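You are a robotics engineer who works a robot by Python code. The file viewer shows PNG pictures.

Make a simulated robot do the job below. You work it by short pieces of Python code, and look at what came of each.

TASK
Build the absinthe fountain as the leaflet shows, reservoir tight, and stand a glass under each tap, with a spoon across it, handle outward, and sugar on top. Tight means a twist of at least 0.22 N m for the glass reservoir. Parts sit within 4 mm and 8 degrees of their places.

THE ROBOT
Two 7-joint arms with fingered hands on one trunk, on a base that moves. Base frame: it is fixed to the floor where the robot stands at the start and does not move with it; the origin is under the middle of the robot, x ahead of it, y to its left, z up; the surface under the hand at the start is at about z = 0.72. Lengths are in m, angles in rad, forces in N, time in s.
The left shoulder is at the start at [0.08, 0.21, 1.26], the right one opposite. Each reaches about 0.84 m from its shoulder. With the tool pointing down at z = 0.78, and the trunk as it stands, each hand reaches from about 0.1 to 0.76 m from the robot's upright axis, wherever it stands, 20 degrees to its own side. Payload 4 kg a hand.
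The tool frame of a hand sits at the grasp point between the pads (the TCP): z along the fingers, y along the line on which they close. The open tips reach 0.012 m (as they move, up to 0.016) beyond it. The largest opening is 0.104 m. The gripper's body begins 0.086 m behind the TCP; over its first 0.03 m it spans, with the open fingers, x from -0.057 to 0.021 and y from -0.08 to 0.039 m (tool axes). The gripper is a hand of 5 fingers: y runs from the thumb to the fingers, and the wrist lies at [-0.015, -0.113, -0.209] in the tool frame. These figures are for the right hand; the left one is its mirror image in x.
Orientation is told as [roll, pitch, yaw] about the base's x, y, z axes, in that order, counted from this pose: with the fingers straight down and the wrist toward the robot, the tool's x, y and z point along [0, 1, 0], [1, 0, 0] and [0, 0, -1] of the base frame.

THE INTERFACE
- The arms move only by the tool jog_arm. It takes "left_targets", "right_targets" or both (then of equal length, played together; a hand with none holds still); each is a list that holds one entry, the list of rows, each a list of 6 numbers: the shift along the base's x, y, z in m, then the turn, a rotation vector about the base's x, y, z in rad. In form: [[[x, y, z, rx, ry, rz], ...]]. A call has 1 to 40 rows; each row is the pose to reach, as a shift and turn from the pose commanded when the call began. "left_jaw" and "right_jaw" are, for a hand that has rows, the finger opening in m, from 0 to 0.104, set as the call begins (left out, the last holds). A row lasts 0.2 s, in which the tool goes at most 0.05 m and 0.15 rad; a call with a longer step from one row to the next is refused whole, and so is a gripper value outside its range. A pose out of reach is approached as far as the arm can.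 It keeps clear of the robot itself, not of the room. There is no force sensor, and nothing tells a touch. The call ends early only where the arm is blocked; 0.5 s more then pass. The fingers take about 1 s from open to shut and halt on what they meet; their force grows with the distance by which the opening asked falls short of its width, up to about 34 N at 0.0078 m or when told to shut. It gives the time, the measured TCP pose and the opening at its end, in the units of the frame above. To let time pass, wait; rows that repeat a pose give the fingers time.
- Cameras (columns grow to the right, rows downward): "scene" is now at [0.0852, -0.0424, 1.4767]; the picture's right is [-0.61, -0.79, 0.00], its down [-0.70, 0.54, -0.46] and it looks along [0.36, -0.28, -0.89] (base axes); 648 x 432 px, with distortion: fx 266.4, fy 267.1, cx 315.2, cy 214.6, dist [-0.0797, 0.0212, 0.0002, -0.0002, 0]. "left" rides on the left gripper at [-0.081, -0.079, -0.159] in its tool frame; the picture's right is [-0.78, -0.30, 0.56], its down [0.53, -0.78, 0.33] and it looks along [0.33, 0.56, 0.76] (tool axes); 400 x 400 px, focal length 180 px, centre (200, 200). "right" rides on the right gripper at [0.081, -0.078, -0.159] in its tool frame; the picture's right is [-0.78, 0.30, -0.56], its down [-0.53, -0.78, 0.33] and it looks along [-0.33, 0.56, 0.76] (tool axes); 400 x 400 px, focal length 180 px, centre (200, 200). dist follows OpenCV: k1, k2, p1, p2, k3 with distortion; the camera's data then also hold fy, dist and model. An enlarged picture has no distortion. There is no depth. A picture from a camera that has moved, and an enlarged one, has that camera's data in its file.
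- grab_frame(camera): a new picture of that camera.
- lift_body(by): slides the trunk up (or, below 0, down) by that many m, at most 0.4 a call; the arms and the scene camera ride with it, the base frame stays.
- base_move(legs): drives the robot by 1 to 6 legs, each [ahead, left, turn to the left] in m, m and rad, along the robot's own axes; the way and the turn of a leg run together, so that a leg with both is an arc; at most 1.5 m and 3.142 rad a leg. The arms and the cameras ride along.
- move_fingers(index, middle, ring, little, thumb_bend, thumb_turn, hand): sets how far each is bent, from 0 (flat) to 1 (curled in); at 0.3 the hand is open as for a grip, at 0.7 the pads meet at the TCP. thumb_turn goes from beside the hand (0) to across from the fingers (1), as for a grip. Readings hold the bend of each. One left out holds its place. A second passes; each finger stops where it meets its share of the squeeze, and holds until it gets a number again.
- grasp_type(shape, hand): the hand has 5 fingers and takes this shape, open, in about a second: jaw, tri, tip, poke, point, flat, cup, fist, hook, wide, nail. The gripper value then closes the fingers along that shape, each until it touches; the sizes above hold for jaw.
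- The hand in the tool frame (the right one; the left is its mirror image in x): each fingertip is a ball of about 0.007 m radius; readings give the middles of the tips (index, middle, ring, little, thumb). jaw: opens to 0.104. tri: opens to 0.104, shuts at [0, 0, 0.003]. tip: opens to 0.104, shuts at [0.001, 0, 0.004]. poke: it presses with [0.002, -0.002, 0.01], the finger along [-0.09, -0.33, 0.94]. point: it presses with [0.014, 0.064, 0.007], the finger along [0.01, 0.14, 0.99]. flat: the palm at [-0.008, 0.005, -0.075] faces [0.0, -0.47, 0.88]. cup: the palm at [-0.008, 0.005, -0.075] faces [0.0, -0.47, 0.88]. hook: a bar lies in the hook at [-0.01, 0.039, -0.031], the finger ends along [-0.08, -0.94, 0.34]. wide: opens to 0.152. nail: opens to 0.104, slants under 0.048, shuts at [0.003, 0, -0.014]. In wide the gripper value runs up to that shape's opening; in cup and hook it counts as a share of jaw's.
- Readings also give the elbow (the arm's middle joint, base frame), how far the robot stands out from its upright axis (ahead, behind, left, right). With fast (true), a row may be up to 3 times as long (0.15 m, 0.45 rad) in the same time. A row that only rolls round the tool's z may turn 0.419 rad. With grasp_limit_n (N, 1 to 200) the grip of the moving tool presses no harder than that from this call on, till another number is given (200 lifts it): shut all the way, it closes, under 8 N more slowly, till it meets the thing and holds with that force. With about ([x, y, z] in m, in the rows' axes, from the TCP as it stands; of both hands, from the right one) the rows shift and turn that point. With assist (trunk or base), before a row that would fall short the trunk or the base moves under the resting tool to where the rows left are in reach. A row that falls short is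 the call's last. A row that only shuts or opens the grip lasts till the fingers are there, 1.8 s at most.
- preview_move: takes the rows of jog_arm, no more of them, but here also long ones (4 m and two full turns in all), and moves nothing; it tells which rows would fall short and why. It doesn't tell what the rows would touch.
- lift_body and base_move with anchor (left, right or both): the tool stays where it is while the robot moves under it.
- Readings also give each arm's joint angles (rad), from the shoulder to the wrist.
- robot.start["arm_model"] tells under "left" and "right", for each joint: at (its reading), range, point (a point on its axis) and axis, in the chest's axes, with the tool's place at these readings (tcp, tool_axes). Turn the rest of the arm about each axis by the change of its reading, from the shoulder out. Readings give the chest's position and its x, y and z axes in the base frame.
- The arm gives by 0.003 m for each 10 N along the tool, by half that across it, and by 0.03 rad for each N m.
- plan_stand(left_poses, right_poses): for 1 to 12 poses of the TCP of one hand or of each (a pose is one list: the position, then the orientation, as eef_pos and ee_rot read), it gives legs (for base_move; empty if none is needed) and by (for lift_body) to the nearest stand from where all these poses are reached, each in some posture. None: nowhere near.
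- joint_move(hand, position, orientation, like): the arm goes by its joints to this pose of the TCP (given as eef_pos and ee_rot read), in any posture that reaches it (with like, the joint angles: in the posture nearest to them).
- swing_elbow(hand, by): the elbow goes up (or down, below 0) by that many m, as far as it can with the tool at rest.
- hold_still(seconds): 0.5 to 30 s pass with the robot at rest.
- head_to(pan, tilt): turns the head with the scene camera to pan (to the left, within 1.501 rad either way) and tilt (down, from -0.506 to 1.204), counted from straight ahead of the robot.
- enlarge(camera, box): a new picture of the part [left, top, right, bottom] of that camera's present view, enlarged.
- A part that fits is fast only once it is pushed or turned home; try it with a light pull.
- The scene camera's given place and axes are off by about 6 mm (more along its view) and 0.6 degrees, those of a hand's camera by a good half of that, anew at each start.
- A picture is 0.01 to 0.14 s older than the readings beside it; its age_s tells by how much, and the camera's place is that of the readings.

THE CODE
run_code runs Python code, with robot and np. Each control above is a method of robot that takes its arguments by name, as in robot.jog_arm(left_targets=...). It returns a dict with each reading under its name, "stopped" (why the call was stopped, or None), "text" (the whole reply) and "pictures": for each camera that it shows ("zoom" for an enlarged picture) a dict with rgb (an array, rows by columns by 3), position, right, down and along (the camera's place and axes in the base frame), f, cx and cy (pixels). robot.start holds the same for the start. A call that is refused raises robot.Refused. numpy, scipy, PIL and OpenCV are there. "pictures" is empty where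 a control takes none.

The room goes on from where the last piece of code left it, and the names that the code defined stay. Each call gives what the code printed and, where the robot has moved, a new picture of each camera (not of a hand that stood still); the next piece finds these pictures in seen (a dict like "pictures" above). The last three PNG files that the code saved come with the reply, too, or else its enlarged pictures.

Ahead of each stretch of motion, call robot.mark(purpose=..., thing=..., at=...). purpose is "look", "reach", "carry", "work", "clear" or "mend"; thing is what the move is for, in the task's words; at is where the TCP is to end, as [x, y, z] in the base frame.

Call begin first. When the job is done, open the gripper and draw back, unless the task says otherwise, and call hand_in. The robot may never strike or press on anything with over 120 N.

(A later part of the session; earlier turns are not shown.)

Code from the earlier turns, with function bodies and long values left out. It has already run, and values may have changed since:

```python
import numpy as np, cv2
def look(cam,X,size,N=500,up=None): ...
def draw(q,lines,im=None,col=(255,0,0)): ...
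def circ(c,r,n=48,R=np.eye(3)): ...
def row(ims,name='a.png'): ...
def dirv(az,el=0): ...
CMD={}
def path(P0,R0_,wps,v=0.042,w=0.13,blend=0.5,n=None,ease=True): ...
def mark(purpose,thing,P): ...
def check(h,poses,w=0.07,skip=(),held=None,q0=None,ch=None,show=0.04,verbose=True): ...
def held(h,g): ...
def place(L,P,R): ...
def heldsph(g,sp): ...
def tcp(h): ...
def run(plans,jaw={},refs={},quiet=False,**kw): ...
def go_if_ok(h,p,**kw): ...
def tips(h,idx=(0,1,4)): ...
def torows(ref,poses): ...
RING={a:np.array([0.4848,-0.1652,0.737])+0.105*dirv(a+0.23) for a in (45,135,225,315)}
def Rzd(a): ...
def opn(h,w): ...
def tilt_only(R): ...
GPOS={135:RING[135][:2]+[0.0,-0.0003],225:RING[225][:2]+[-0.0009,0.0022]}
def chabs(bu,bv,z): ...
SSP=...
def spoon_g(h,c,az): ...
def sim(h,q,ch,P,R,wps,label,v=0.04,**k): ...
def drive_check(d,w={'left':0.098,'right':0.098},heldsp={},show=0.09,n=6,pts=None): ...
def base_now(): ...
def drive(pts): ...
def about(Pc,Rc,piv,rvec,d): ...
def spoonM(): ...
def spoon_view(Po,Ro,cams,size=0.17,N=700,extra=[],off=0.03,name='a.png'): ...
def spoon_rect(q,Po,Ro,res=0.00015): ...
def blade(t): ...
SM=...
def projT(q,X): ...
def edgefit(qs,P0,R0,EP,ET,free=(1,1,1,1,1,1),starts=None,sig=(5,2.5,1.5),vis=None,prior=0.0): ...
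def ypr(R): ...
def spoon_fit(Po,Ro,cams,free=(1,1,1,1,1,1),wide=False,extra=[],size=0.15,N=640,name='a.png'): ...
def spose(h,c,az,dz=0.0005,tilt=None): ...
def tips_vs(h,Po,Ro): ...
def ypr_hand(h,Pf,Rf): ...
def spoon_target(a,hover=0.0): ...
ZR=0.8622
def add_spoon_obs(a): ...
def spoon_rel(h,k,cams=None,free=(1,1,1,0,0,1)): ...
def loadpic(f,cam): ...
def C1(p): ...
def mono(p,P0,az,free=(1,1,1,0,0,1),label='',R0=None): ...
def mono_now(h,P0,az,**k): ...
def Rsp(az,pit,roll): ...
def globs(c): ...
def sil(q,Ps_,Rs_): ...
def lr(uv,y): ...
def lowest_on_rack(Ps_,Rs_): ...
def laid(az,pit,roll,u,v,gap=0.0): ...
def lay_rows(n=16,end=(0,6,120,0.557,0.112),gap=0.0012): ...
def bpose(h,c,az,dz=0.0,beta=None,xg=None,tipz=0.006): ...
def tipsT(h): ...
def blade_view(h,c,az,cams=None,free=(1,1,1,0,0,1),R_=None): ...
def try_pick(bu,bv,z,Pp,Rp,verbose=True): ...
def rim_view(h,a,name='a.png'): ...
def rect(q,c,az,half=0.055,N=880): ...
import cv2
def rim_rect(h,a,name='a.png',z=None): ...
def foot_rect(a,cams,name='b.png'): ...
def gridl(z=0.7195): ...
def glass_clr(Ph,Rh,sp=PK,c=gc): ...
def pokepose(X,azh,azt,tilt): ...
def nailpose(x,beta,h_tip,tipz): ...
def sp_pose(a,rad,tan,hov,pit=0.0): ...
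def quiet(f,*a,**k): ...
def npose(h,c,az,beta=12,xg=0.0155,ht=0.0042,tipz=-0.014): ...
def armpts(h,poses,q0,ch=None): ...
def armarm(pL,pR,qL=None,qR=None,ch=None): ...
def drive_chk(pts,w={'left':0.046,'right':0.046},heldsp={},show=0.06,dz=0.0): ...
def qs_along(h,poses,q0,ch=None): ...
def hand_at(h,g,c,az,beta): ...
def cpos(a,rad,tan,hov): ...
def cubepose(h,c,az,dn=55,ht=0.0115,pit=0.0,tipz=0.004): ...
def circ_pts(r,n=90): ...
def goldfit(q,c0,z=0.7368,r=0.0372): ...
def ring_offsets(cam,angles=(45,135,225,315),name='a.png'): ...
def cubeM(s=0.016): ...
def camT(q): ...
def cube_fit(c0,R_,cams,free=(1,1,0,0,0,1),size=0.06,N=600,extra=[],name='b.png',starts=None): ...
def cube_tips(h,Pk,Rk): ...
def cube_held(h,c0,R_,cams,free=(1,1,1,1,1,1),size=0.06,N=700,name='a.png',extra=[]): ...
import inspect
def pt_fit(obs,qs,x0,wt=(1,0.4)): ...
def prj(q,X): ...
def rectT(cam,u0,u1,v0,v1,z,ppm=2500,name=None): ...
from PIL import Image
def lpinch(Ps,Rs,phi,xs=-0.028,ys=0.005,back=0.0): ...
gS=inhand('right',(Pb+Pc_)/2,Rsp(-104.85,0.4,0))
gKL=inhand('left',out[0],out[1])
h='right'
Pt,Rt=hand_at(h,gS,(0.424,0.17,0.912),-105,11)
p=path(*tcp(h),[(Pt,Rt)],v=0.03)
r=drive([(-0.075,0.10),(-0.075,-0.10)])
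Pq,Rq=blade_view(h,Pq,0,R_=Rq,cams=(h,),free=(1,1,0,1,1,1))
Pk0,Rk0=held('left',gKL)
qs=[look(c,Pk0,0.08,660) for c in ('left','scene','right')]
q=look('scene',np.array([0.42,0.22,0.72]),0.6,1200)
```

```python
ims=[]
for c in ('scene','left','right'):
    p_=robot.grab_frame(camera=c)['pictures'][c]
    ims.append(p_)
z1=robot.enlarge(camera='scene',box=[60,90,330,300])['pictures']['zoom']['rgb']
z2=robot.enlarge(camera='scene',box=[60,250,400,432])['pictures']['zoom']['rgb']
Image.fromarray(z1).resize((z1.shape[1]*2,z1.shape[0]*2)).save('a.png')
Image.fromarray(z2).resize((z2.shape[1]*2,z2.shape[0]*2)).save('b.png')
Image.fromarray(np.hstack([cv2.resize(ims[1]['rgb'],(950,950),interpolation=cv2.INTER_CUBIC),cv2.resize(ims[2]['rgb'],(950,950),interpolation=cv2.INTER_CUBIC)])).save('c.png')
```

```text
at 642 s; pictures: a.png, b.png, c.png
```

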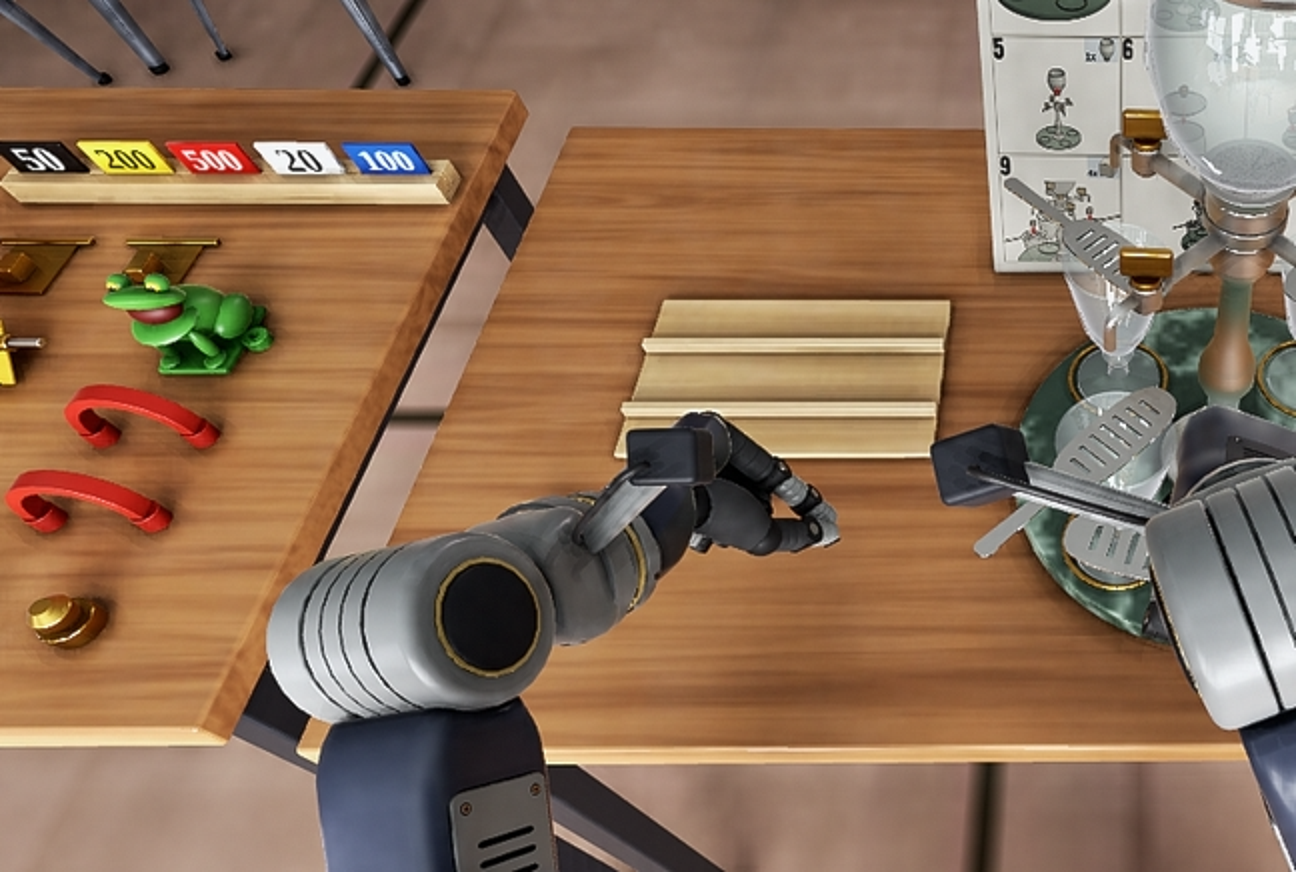

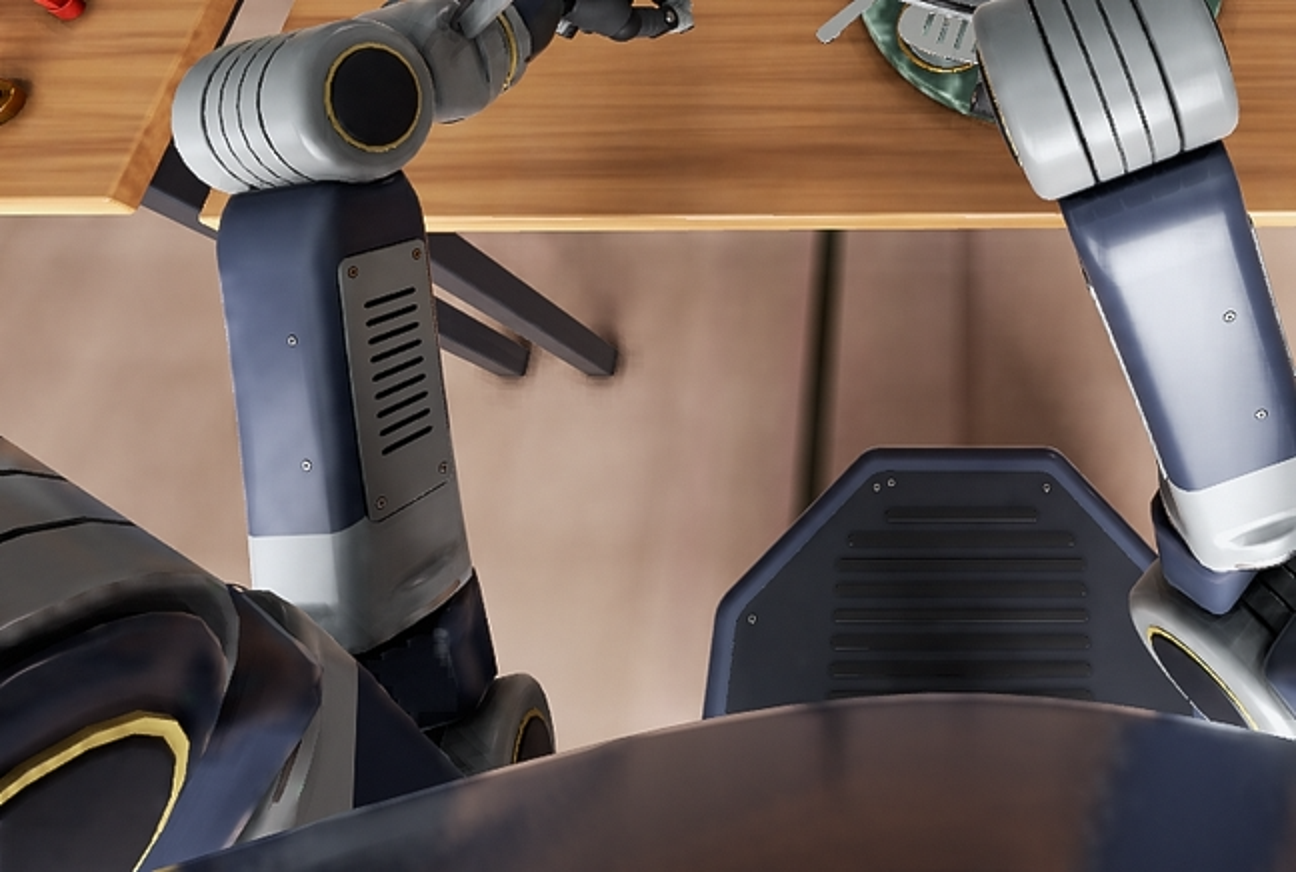

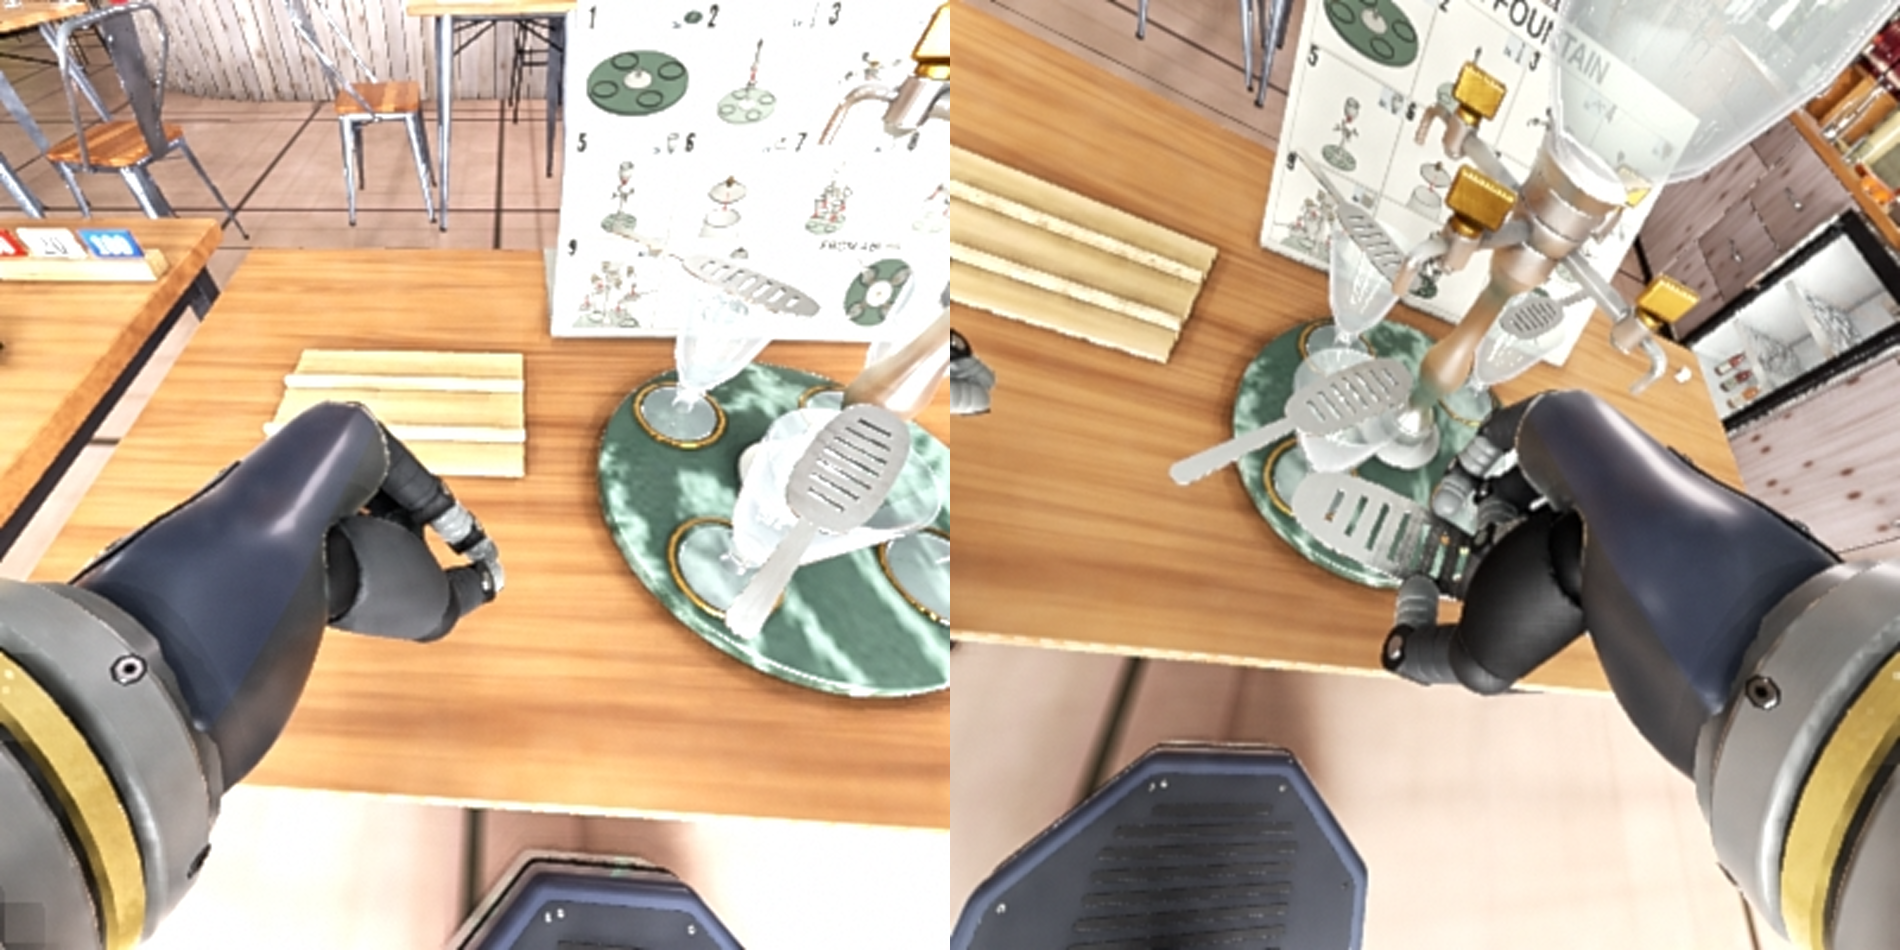

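```python
h='right'; a=225
for beta in (14,16,18):
    W1=hand_at(h,gS,(0.33,-0.265,0.90),-125,16); W2=hand_at(h,gS,cpos(a,0.014,0,0.02),-134.8,beta); W3=hand_at(h,gS,cpos(a,0,0,0.004),-134.8,beta)
    p=path(*tcp(h),[W1,W2]); 
    print('beta',beta); q_=check(h,p,0.03,held=heldsph(gS,SSP),show=0.03)
    check(h,[W3],0.043,q0=q_,show=0.03)
print(robot.preview_move(right_targets=[torows(tcp(h),p)])['text'].splitlines()[0])
print(RING[a],GPOS[a])
```

```text
beta 14
right 8 rows; ik err 0.000 max dq 0.12 marg 0.15 | end q=[-0.9   0.35  0.66  2.02 -0.62 -1.67  0.8 ] ep=0.000 er=0.00 marg=0.34 elbow=[ 0.05 -0.24  0.86] wrist=[ 0.26 -0.22  1.07]
   near: ['G225/hand -1mm r7 s16', 'G225/held 15mm r7 s6', 'arm225/hand 17mm r7 s20', 'spout225/hand 22mm r7 s20']
right 1 rows; ik err 0.000 max dq 0.06 marg 0.39 | end q=[-0.91  0.34  0.66  1.96 -0.62 -1.62  0.86] ep=0.000 er=0.00 marg=0.39 elbow=[ 0.05 -0.24  0.86] wrist=[ 0.27 -0.21  1.06]
   near: ['G225/hand -15mm r0 s16', 'spout225/hand 9mm r0 s20', 'arm225/hand 9mm r0 s20', 'res/hand 26mm r0 s28']
beta 16
right 8 rows; ik err 0.000 max dq 0.11 marg 0.15 | end q=[-0.9   0.32  0.67  2.04 -0.58 -1.65  0.83] ep=0.000 er=0.00 marg=0.36 elbow=[ 0.05 -0.24  0.86] wrist=[ 0.26 -0.23  1.07]
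   near: ['G225/hand -2mm r7 s16', 'G225/held 14mm r7 s6', 'arm225/hand 20mm r7 s20', 'spout225/hand 25mm r7 s20']
right 1 rows; ik err 0.000 max dq 0.06 marg 0.41 | end q=[-0.92  0.31  0.67  1.98 -0.58 -1.59  0.88] ep=0.000 er=0.00 marg=0.41 elbow=[ 0.04 -0.24  0.86] wrist=[ 0.27 -0.22  1.06]
   near: ['G225/hand -15mm r0 s16', 'spout225/hand 11mm r0 s20', 'arm225/hand 12mm r0 s20']
beta 18
right 8 rows; ik err 0.000 max dq 0.10 marg 0.15 | end q=[-0.91  0.29  0.68  2.06 -0.54 -1.62  0.85] ep=0.000 er=0.00 marg=0.38 elbow=[ 0.04 -0.25  0.86] wrist=[ 0.26 -0.23  1.07]
   near: ['G225/hand -2mm r7 s16', 'G225/held 13mm r7 s6', 'arm225/hand 23mm r7 s20', 'spout225/hand 27mm r7 s20']
right 1 rows; ik err 0.000 max dq 0.06 marg 0.44 | end q=[-0.92  0.28  0.68  2.   -0.55 -1.57  0.91] ep=0.000 er=0.00 marg=0.44 elbow=[ 0.04 -0.25  0.86] wrist=[ 0.27 -0.22  1.05]
   near: ['G225/hand -15mm r0 s16', 'spout225/hand 14mm r0 s20', 'arm225/hand 15mm r0 s20']
every row is in reach
[ 0.4109 -0.2397  0.737 ] [ 0.41   -0.2375]
at 642 s; pictures: scene
```

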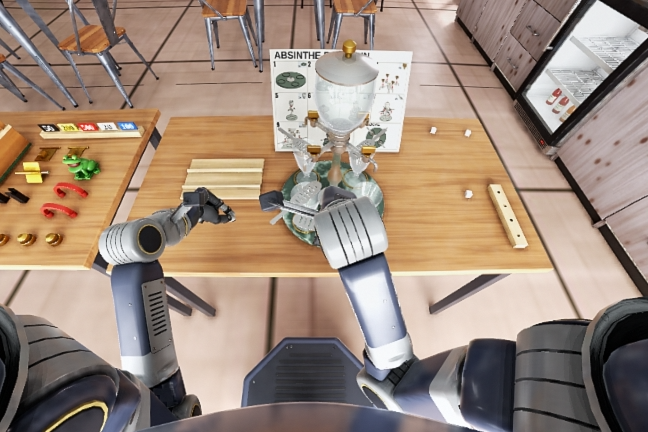

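```python
mark('carry','spoon',W3[0])
r=go_if_ok(h,p)
print(np.array(r['right_fingertips'])[[0,4]])
Pq,Rq=rim_view(h,a,'c.png'); rim_rect(h,a)
```

```text
t 643.5 right [ 0.3926 -0.2579  0.8725] w 0.029 err mm [ 0.7 -0.3 -1.1] deg [-0.1  0.1 -0.1] q [-0.88  0.29  0.64  2.06 -0.55 -1.63  0.87]
[[ 0.0022  0.0206 -0.0135]
 [ 0.0022 -0.0247 -0.0136]]
edgefit score 0.49 dP mm [ 1.3 -1.  -3.7]
spoon [ 0.4026 -0.2498  0.8799] yaw,handle-up,roll [-133.9   -4.2   -0.3]
tips in spoon axes mm [[14.7, 18.9, 7.3], [13.9, -26.4, 7.1]] mid [14.3 -3.7  7.2]
spoon - target mm [ -7.8 -11.2  15.2] radial/tang [13.5  2.4 15.2]
at 644 s; pictures: scene, right, b.png, c.png, a.png
```

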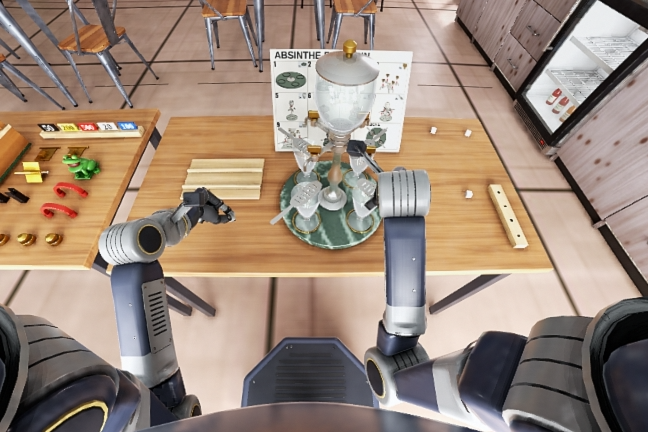

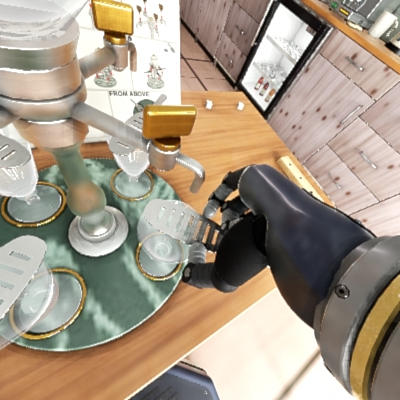

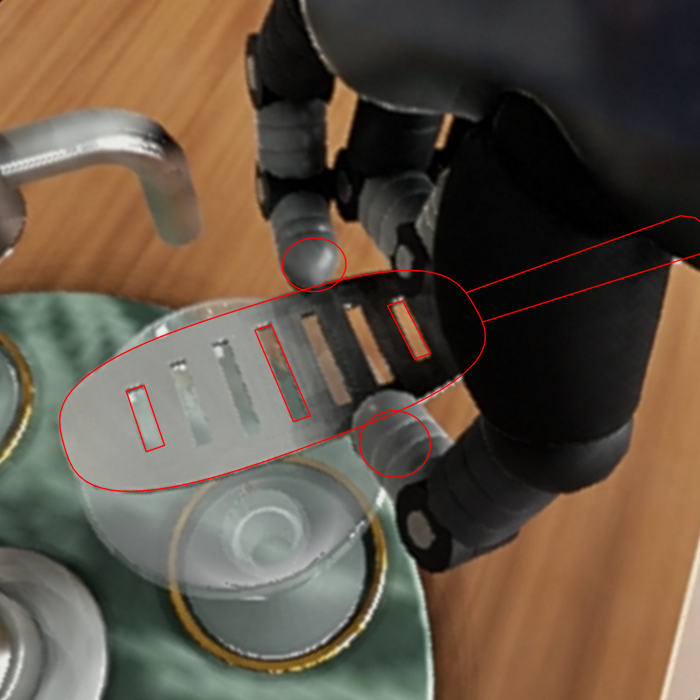

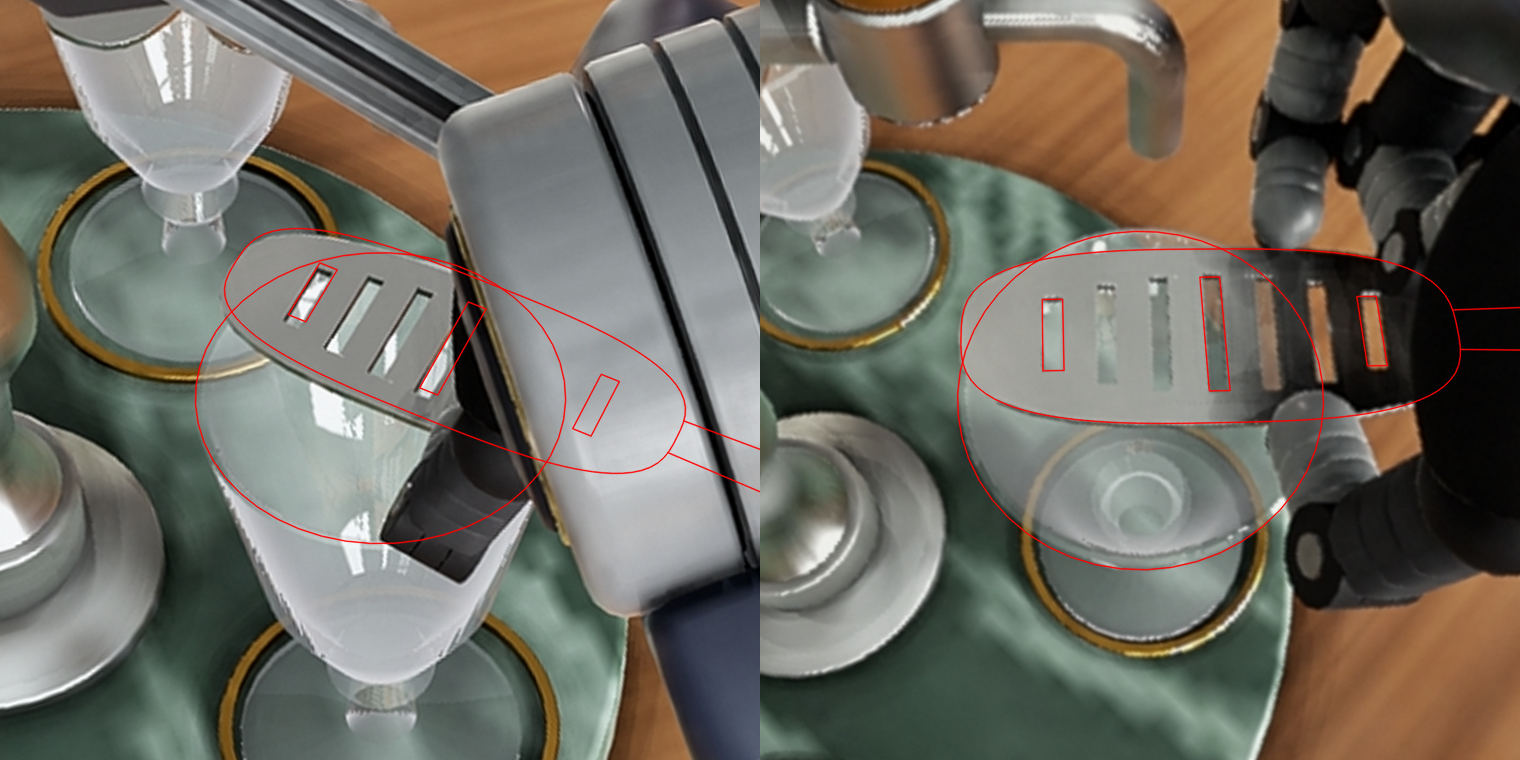

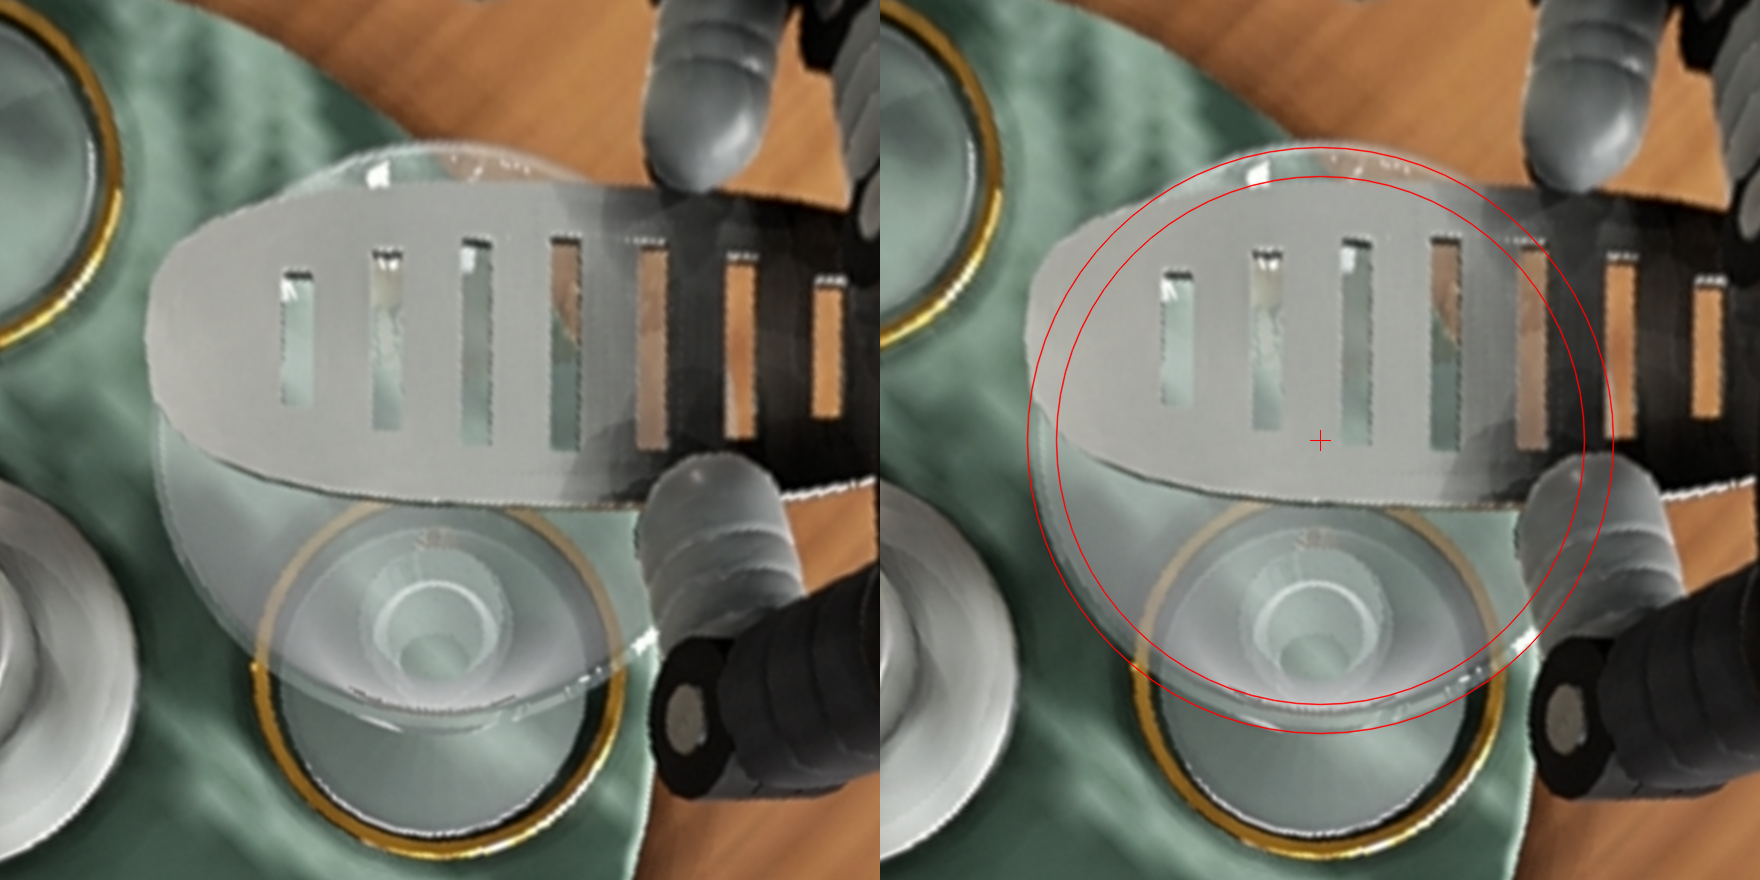

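```python
P0_,R0_=held(h,gS); print(P0_,ypr(R0_))
def rt(P): return np.round(Rzd(a).T@(P-spoon_target(a)[0])*1e3,1)
print(rt(P0_))
Pa,Ra=blade_view(h,P0_,0,R_=R0_,cams=('right',),free=(1,1,0,1,1,1)); print(rt(Pa))
Pb,Rb=blade_view(h,P0_,0,R_=R0_,cams=('right','scene'),free=(1,1,1,1,1,1)); print(rt(Pb))
c=np.r_[GPOS[a],ZR]
row([draw(look(cm,c+[0,0,0.008],0.16,660),place(SM,Pa,Ra)+[circ(c,0.0367)]) for cm in ('scene','right','left')],'c.png')
```

```text
[ 0.4012 -0.2489  0.8836] [-134.9   -6.3    0.4]
[13.7  0.8 18.9]
edgefit score 0.49 dP mm [0.3 0.5 0. ]
spoon [ 0.4015 -0.2483  0.8836] yaw,handle-up,roll [-134.8   -4.3   -1.7]
tips in spoon axes mm [[15.0, 20.9, 4.2], [14.9, -24.4, 2.9]] mid [14.9 -1.8  3.6]
[13.2  0.6 18.9]
edgefit score 0.42 dP mm [ 1.2 -0.7 -4.3]
spoon [ 0.4024 -0.2496  0.8792] yaw,handle-up,roll [-134.8   -1.8    3. ]
tips in spoon axes mm [[14.8, 19.8, 6.2], [14.7, -25.4, 8.6]] mid [14.7 -2.8  7.4]
[13.4  2.1 14.5]
at 644 s; pictures: b.png, c.png
```

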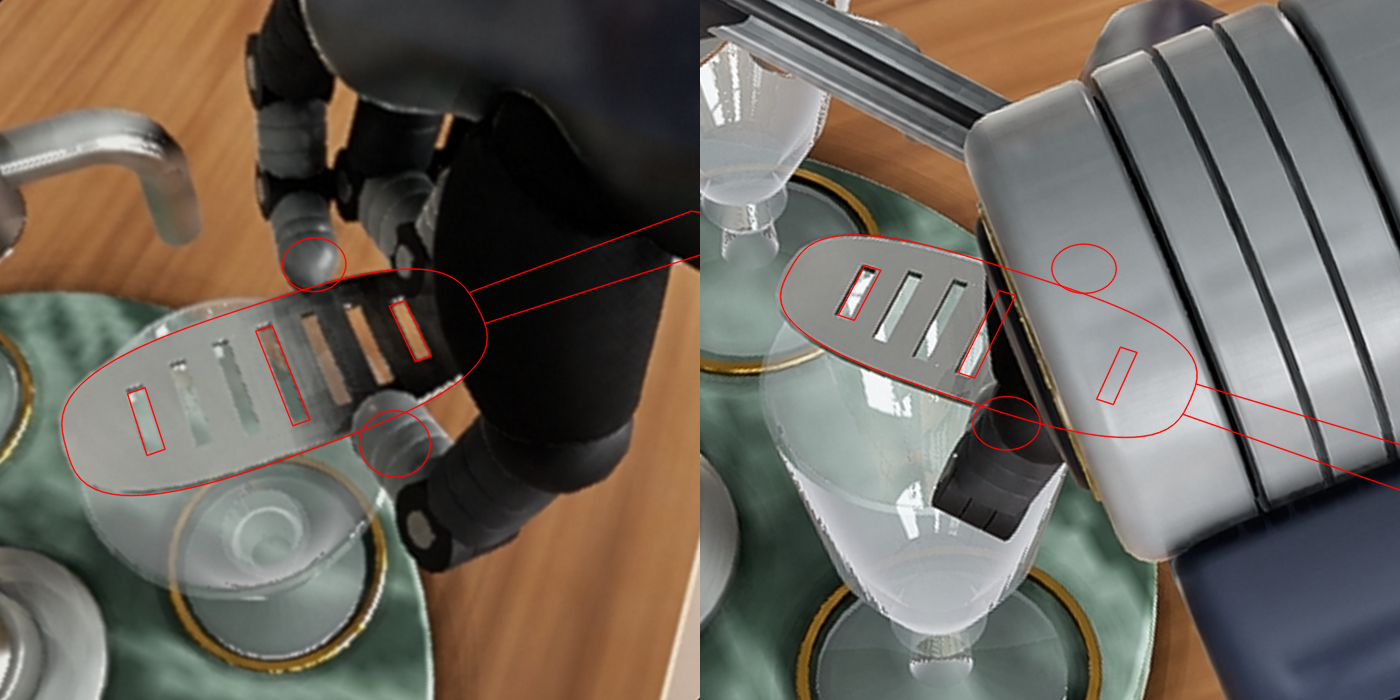

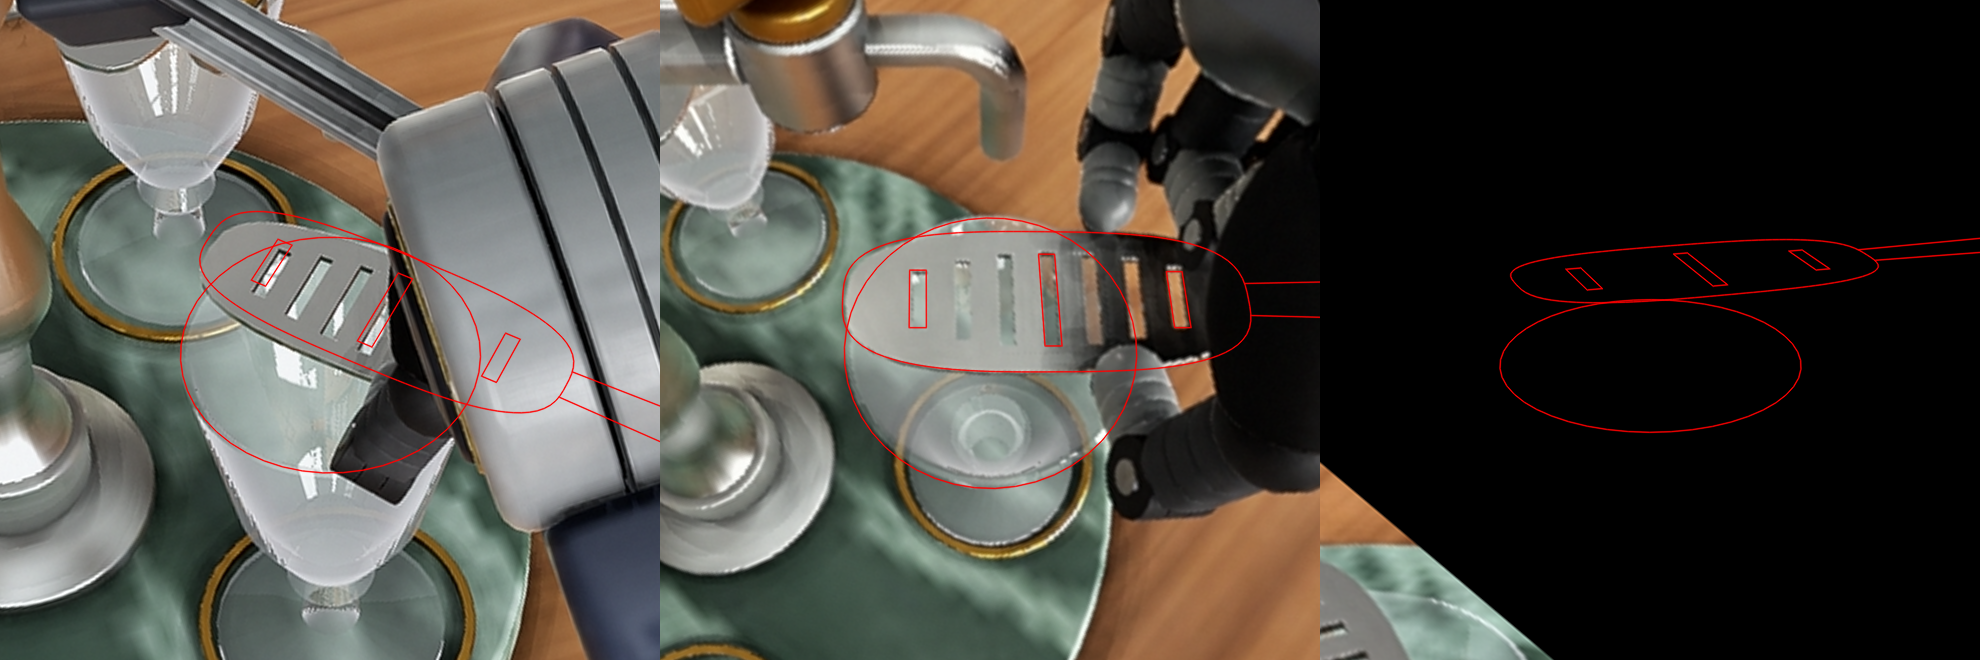

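```python
tz=tipsT(h)[[0,4],2]; print(tz)
dz=tz.mean()-0.8720
m=-0.0130*dirv(a)-0.0005*dirv(a+90)
Pc,Rc=CMD[h]
p=[(Pc+m*s1+[0,0,-dz*s2],Rc) for s1,s2 in ((0.4,0.2),(0.8,0.5),(1,0.8),(1,1))]
r=run({h:p},refs={h:CMD[h]})
print(tipsT(h)[[0,4]])
P0_,R0_=held(h,gS); print(rt(P0_))
Pa,Ra=blade_view(h,P0_,0,R_=R0_,cams=('right',),free=(1,1,0,1,1,1)); print(rt(Pa))
rim_rect(h,a)
row([draw(look(cm,c+[0,0,0.004],0.15,800),place(SM,Pa,Ra)+[circ(c,0.0367)]) for cm in ('scene','right')],'c.png')
```

```text
[0.886 0.886]
t 644.6 right [ 0.4017 -0.2477  0.8587] w 0.029 err mm [ 1.   0.3 -0.8] deg [-0.2  0.1 -0.1] q [-0.89  0.27  0.63  2.   -0.55 -1.58  0.92]
[[ 0.4148 -0.2637  0.8723]
 [ 0.3827 -0.2317  0.8723]]
[ 0.  -0.   5.1]
edgefit score 0.53 dP mm [0.2 0.5 0. ]
spoon [ 0.4105 -0.2382  0.8698] yaw,handle-up,roll [-134.3   -4.    -1.8]
tips in spoon axes mm [[15.1, 20.8, 4.2], [14.6, -24.5, 2.7]] mid [14.8 -1.8  3.5]
[-0.4 -0.3  5.1]
at 645 s; pictures: scene, right, b.png, a.png, c.png
```

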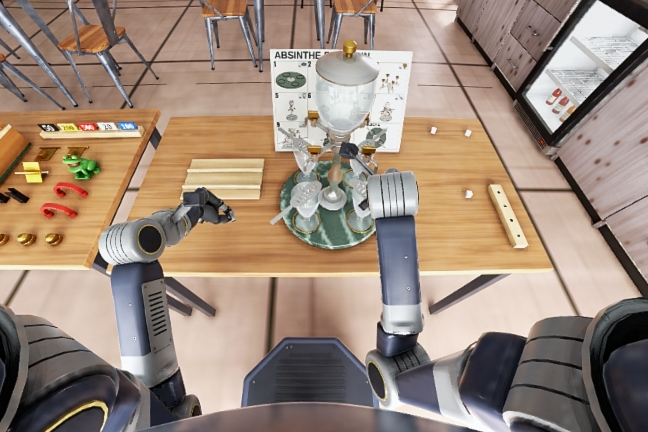

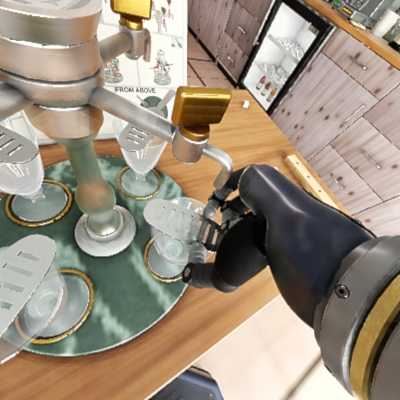

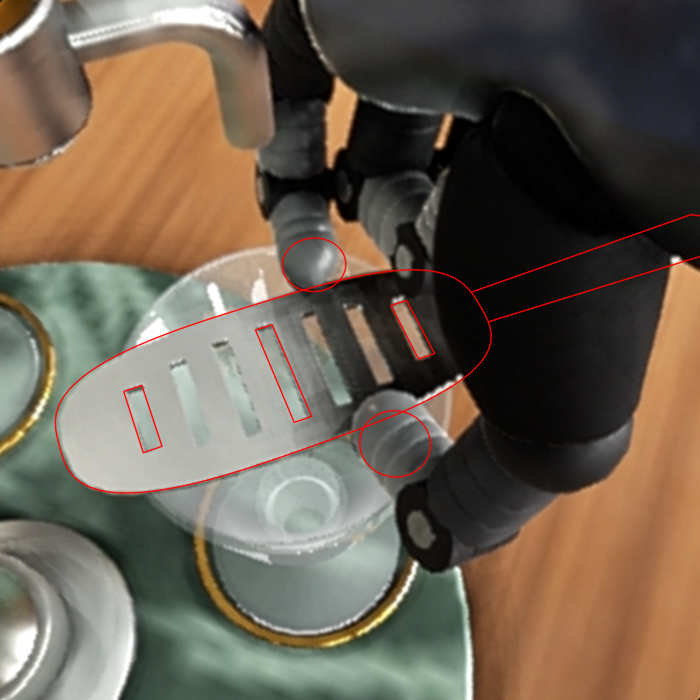

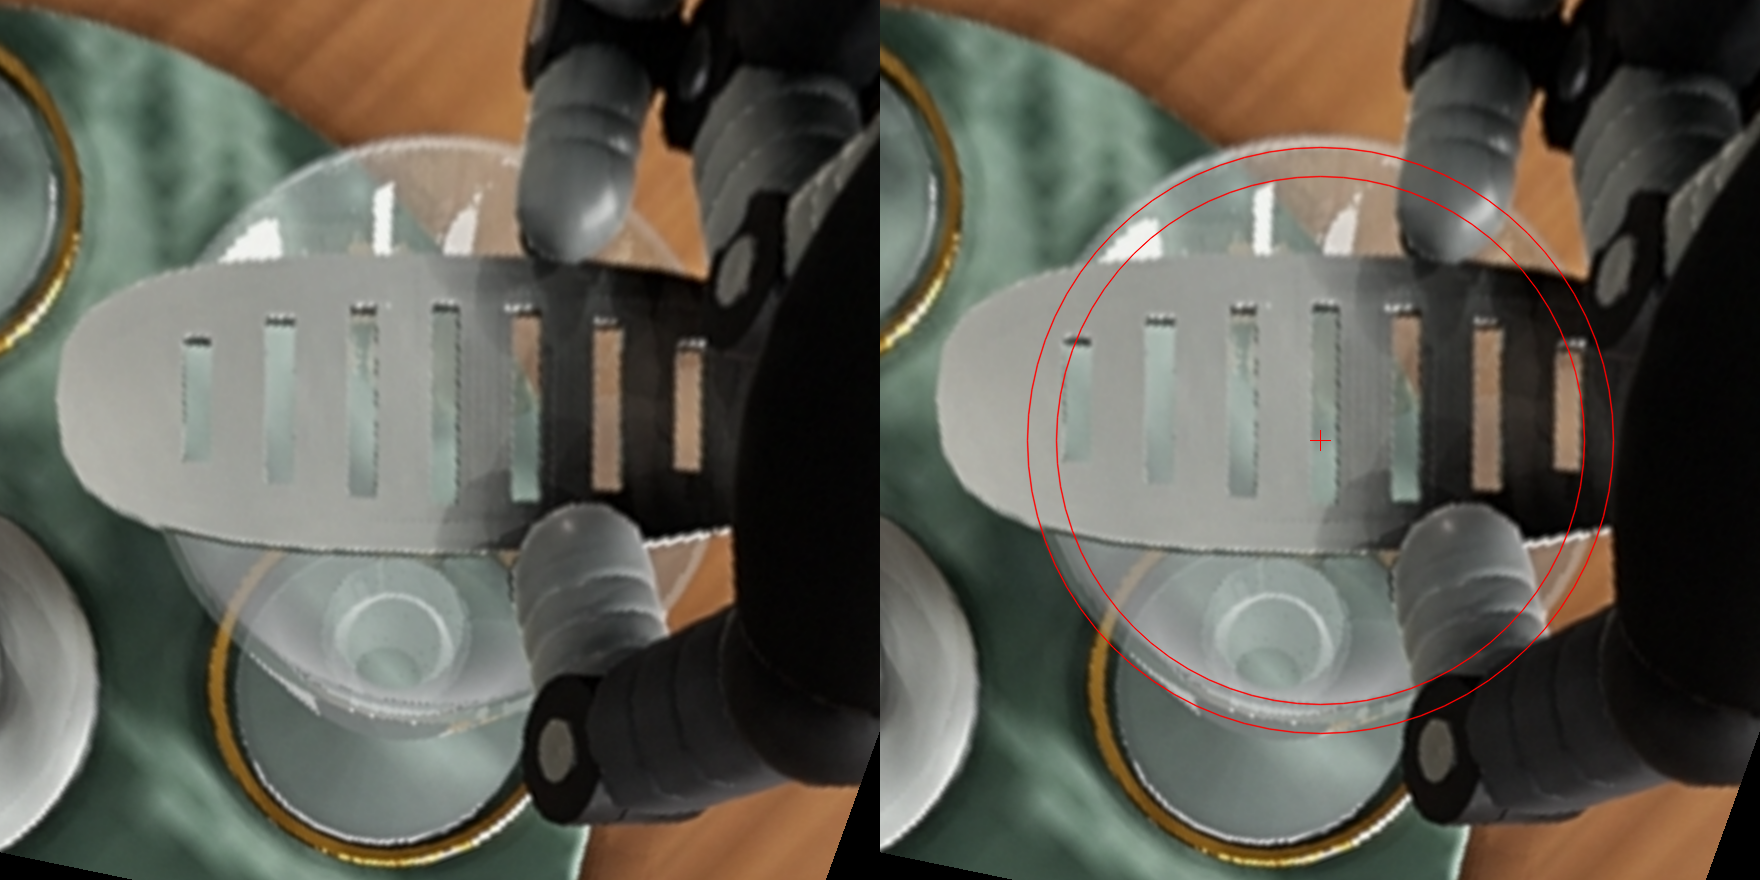

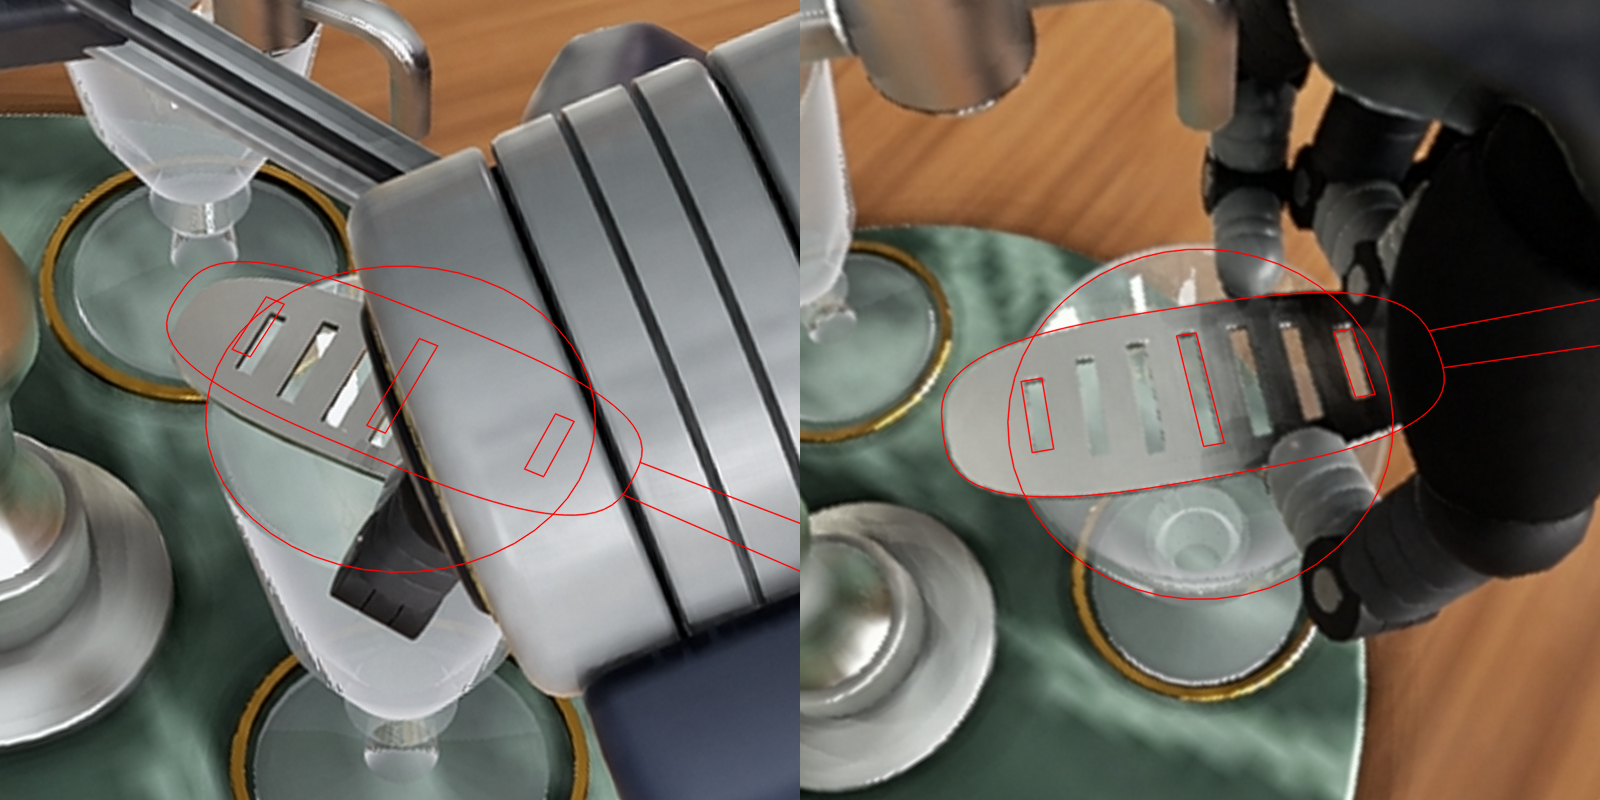

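```python
mark('clear','spoon',CMD[h][0]+0.035*dirv(a)+[0,0,0.05])
r=opn(h,0.043)
print(np.array(r['right_fingertips'])[[0,4]])
Pa,Ra=blade_view(h,spoon_target(a)[0],-134.8,cams=('right',),free=(1,1,0,0,0,1)); print(rt(Pa))
rim_rect(h,a)
```

```text
t 645.9 right [ 0.4017 -0.2478  0.859 ] w 0.0423 err mm [ 1.   0.2 -0.5] deg [-0.2  0.  -0.1] q [-0.89  0.28  0.63  2.   -0.55 -1.58  0.92]
[[ 0.0005  0.0284 -0.0132]
 [ 0.0018 -0.0293 -0.0151]]
edgefit score 0.52 dP mm [ 0.8 -0.4  0. ]
spoon [ 0.4112 -0.2391  0.8647] yaw,handle-up,roll [-134.6    0.     0. ]
tips in spoon axes mm [[16.7, 27.7, 7.1], [15.7, -30.0, 9.2]] mid [16.2 -1.1  8.2]
[-0.3  0.9  0. ]
at 646 s; pictures: scene, right, b.png, a.png
```

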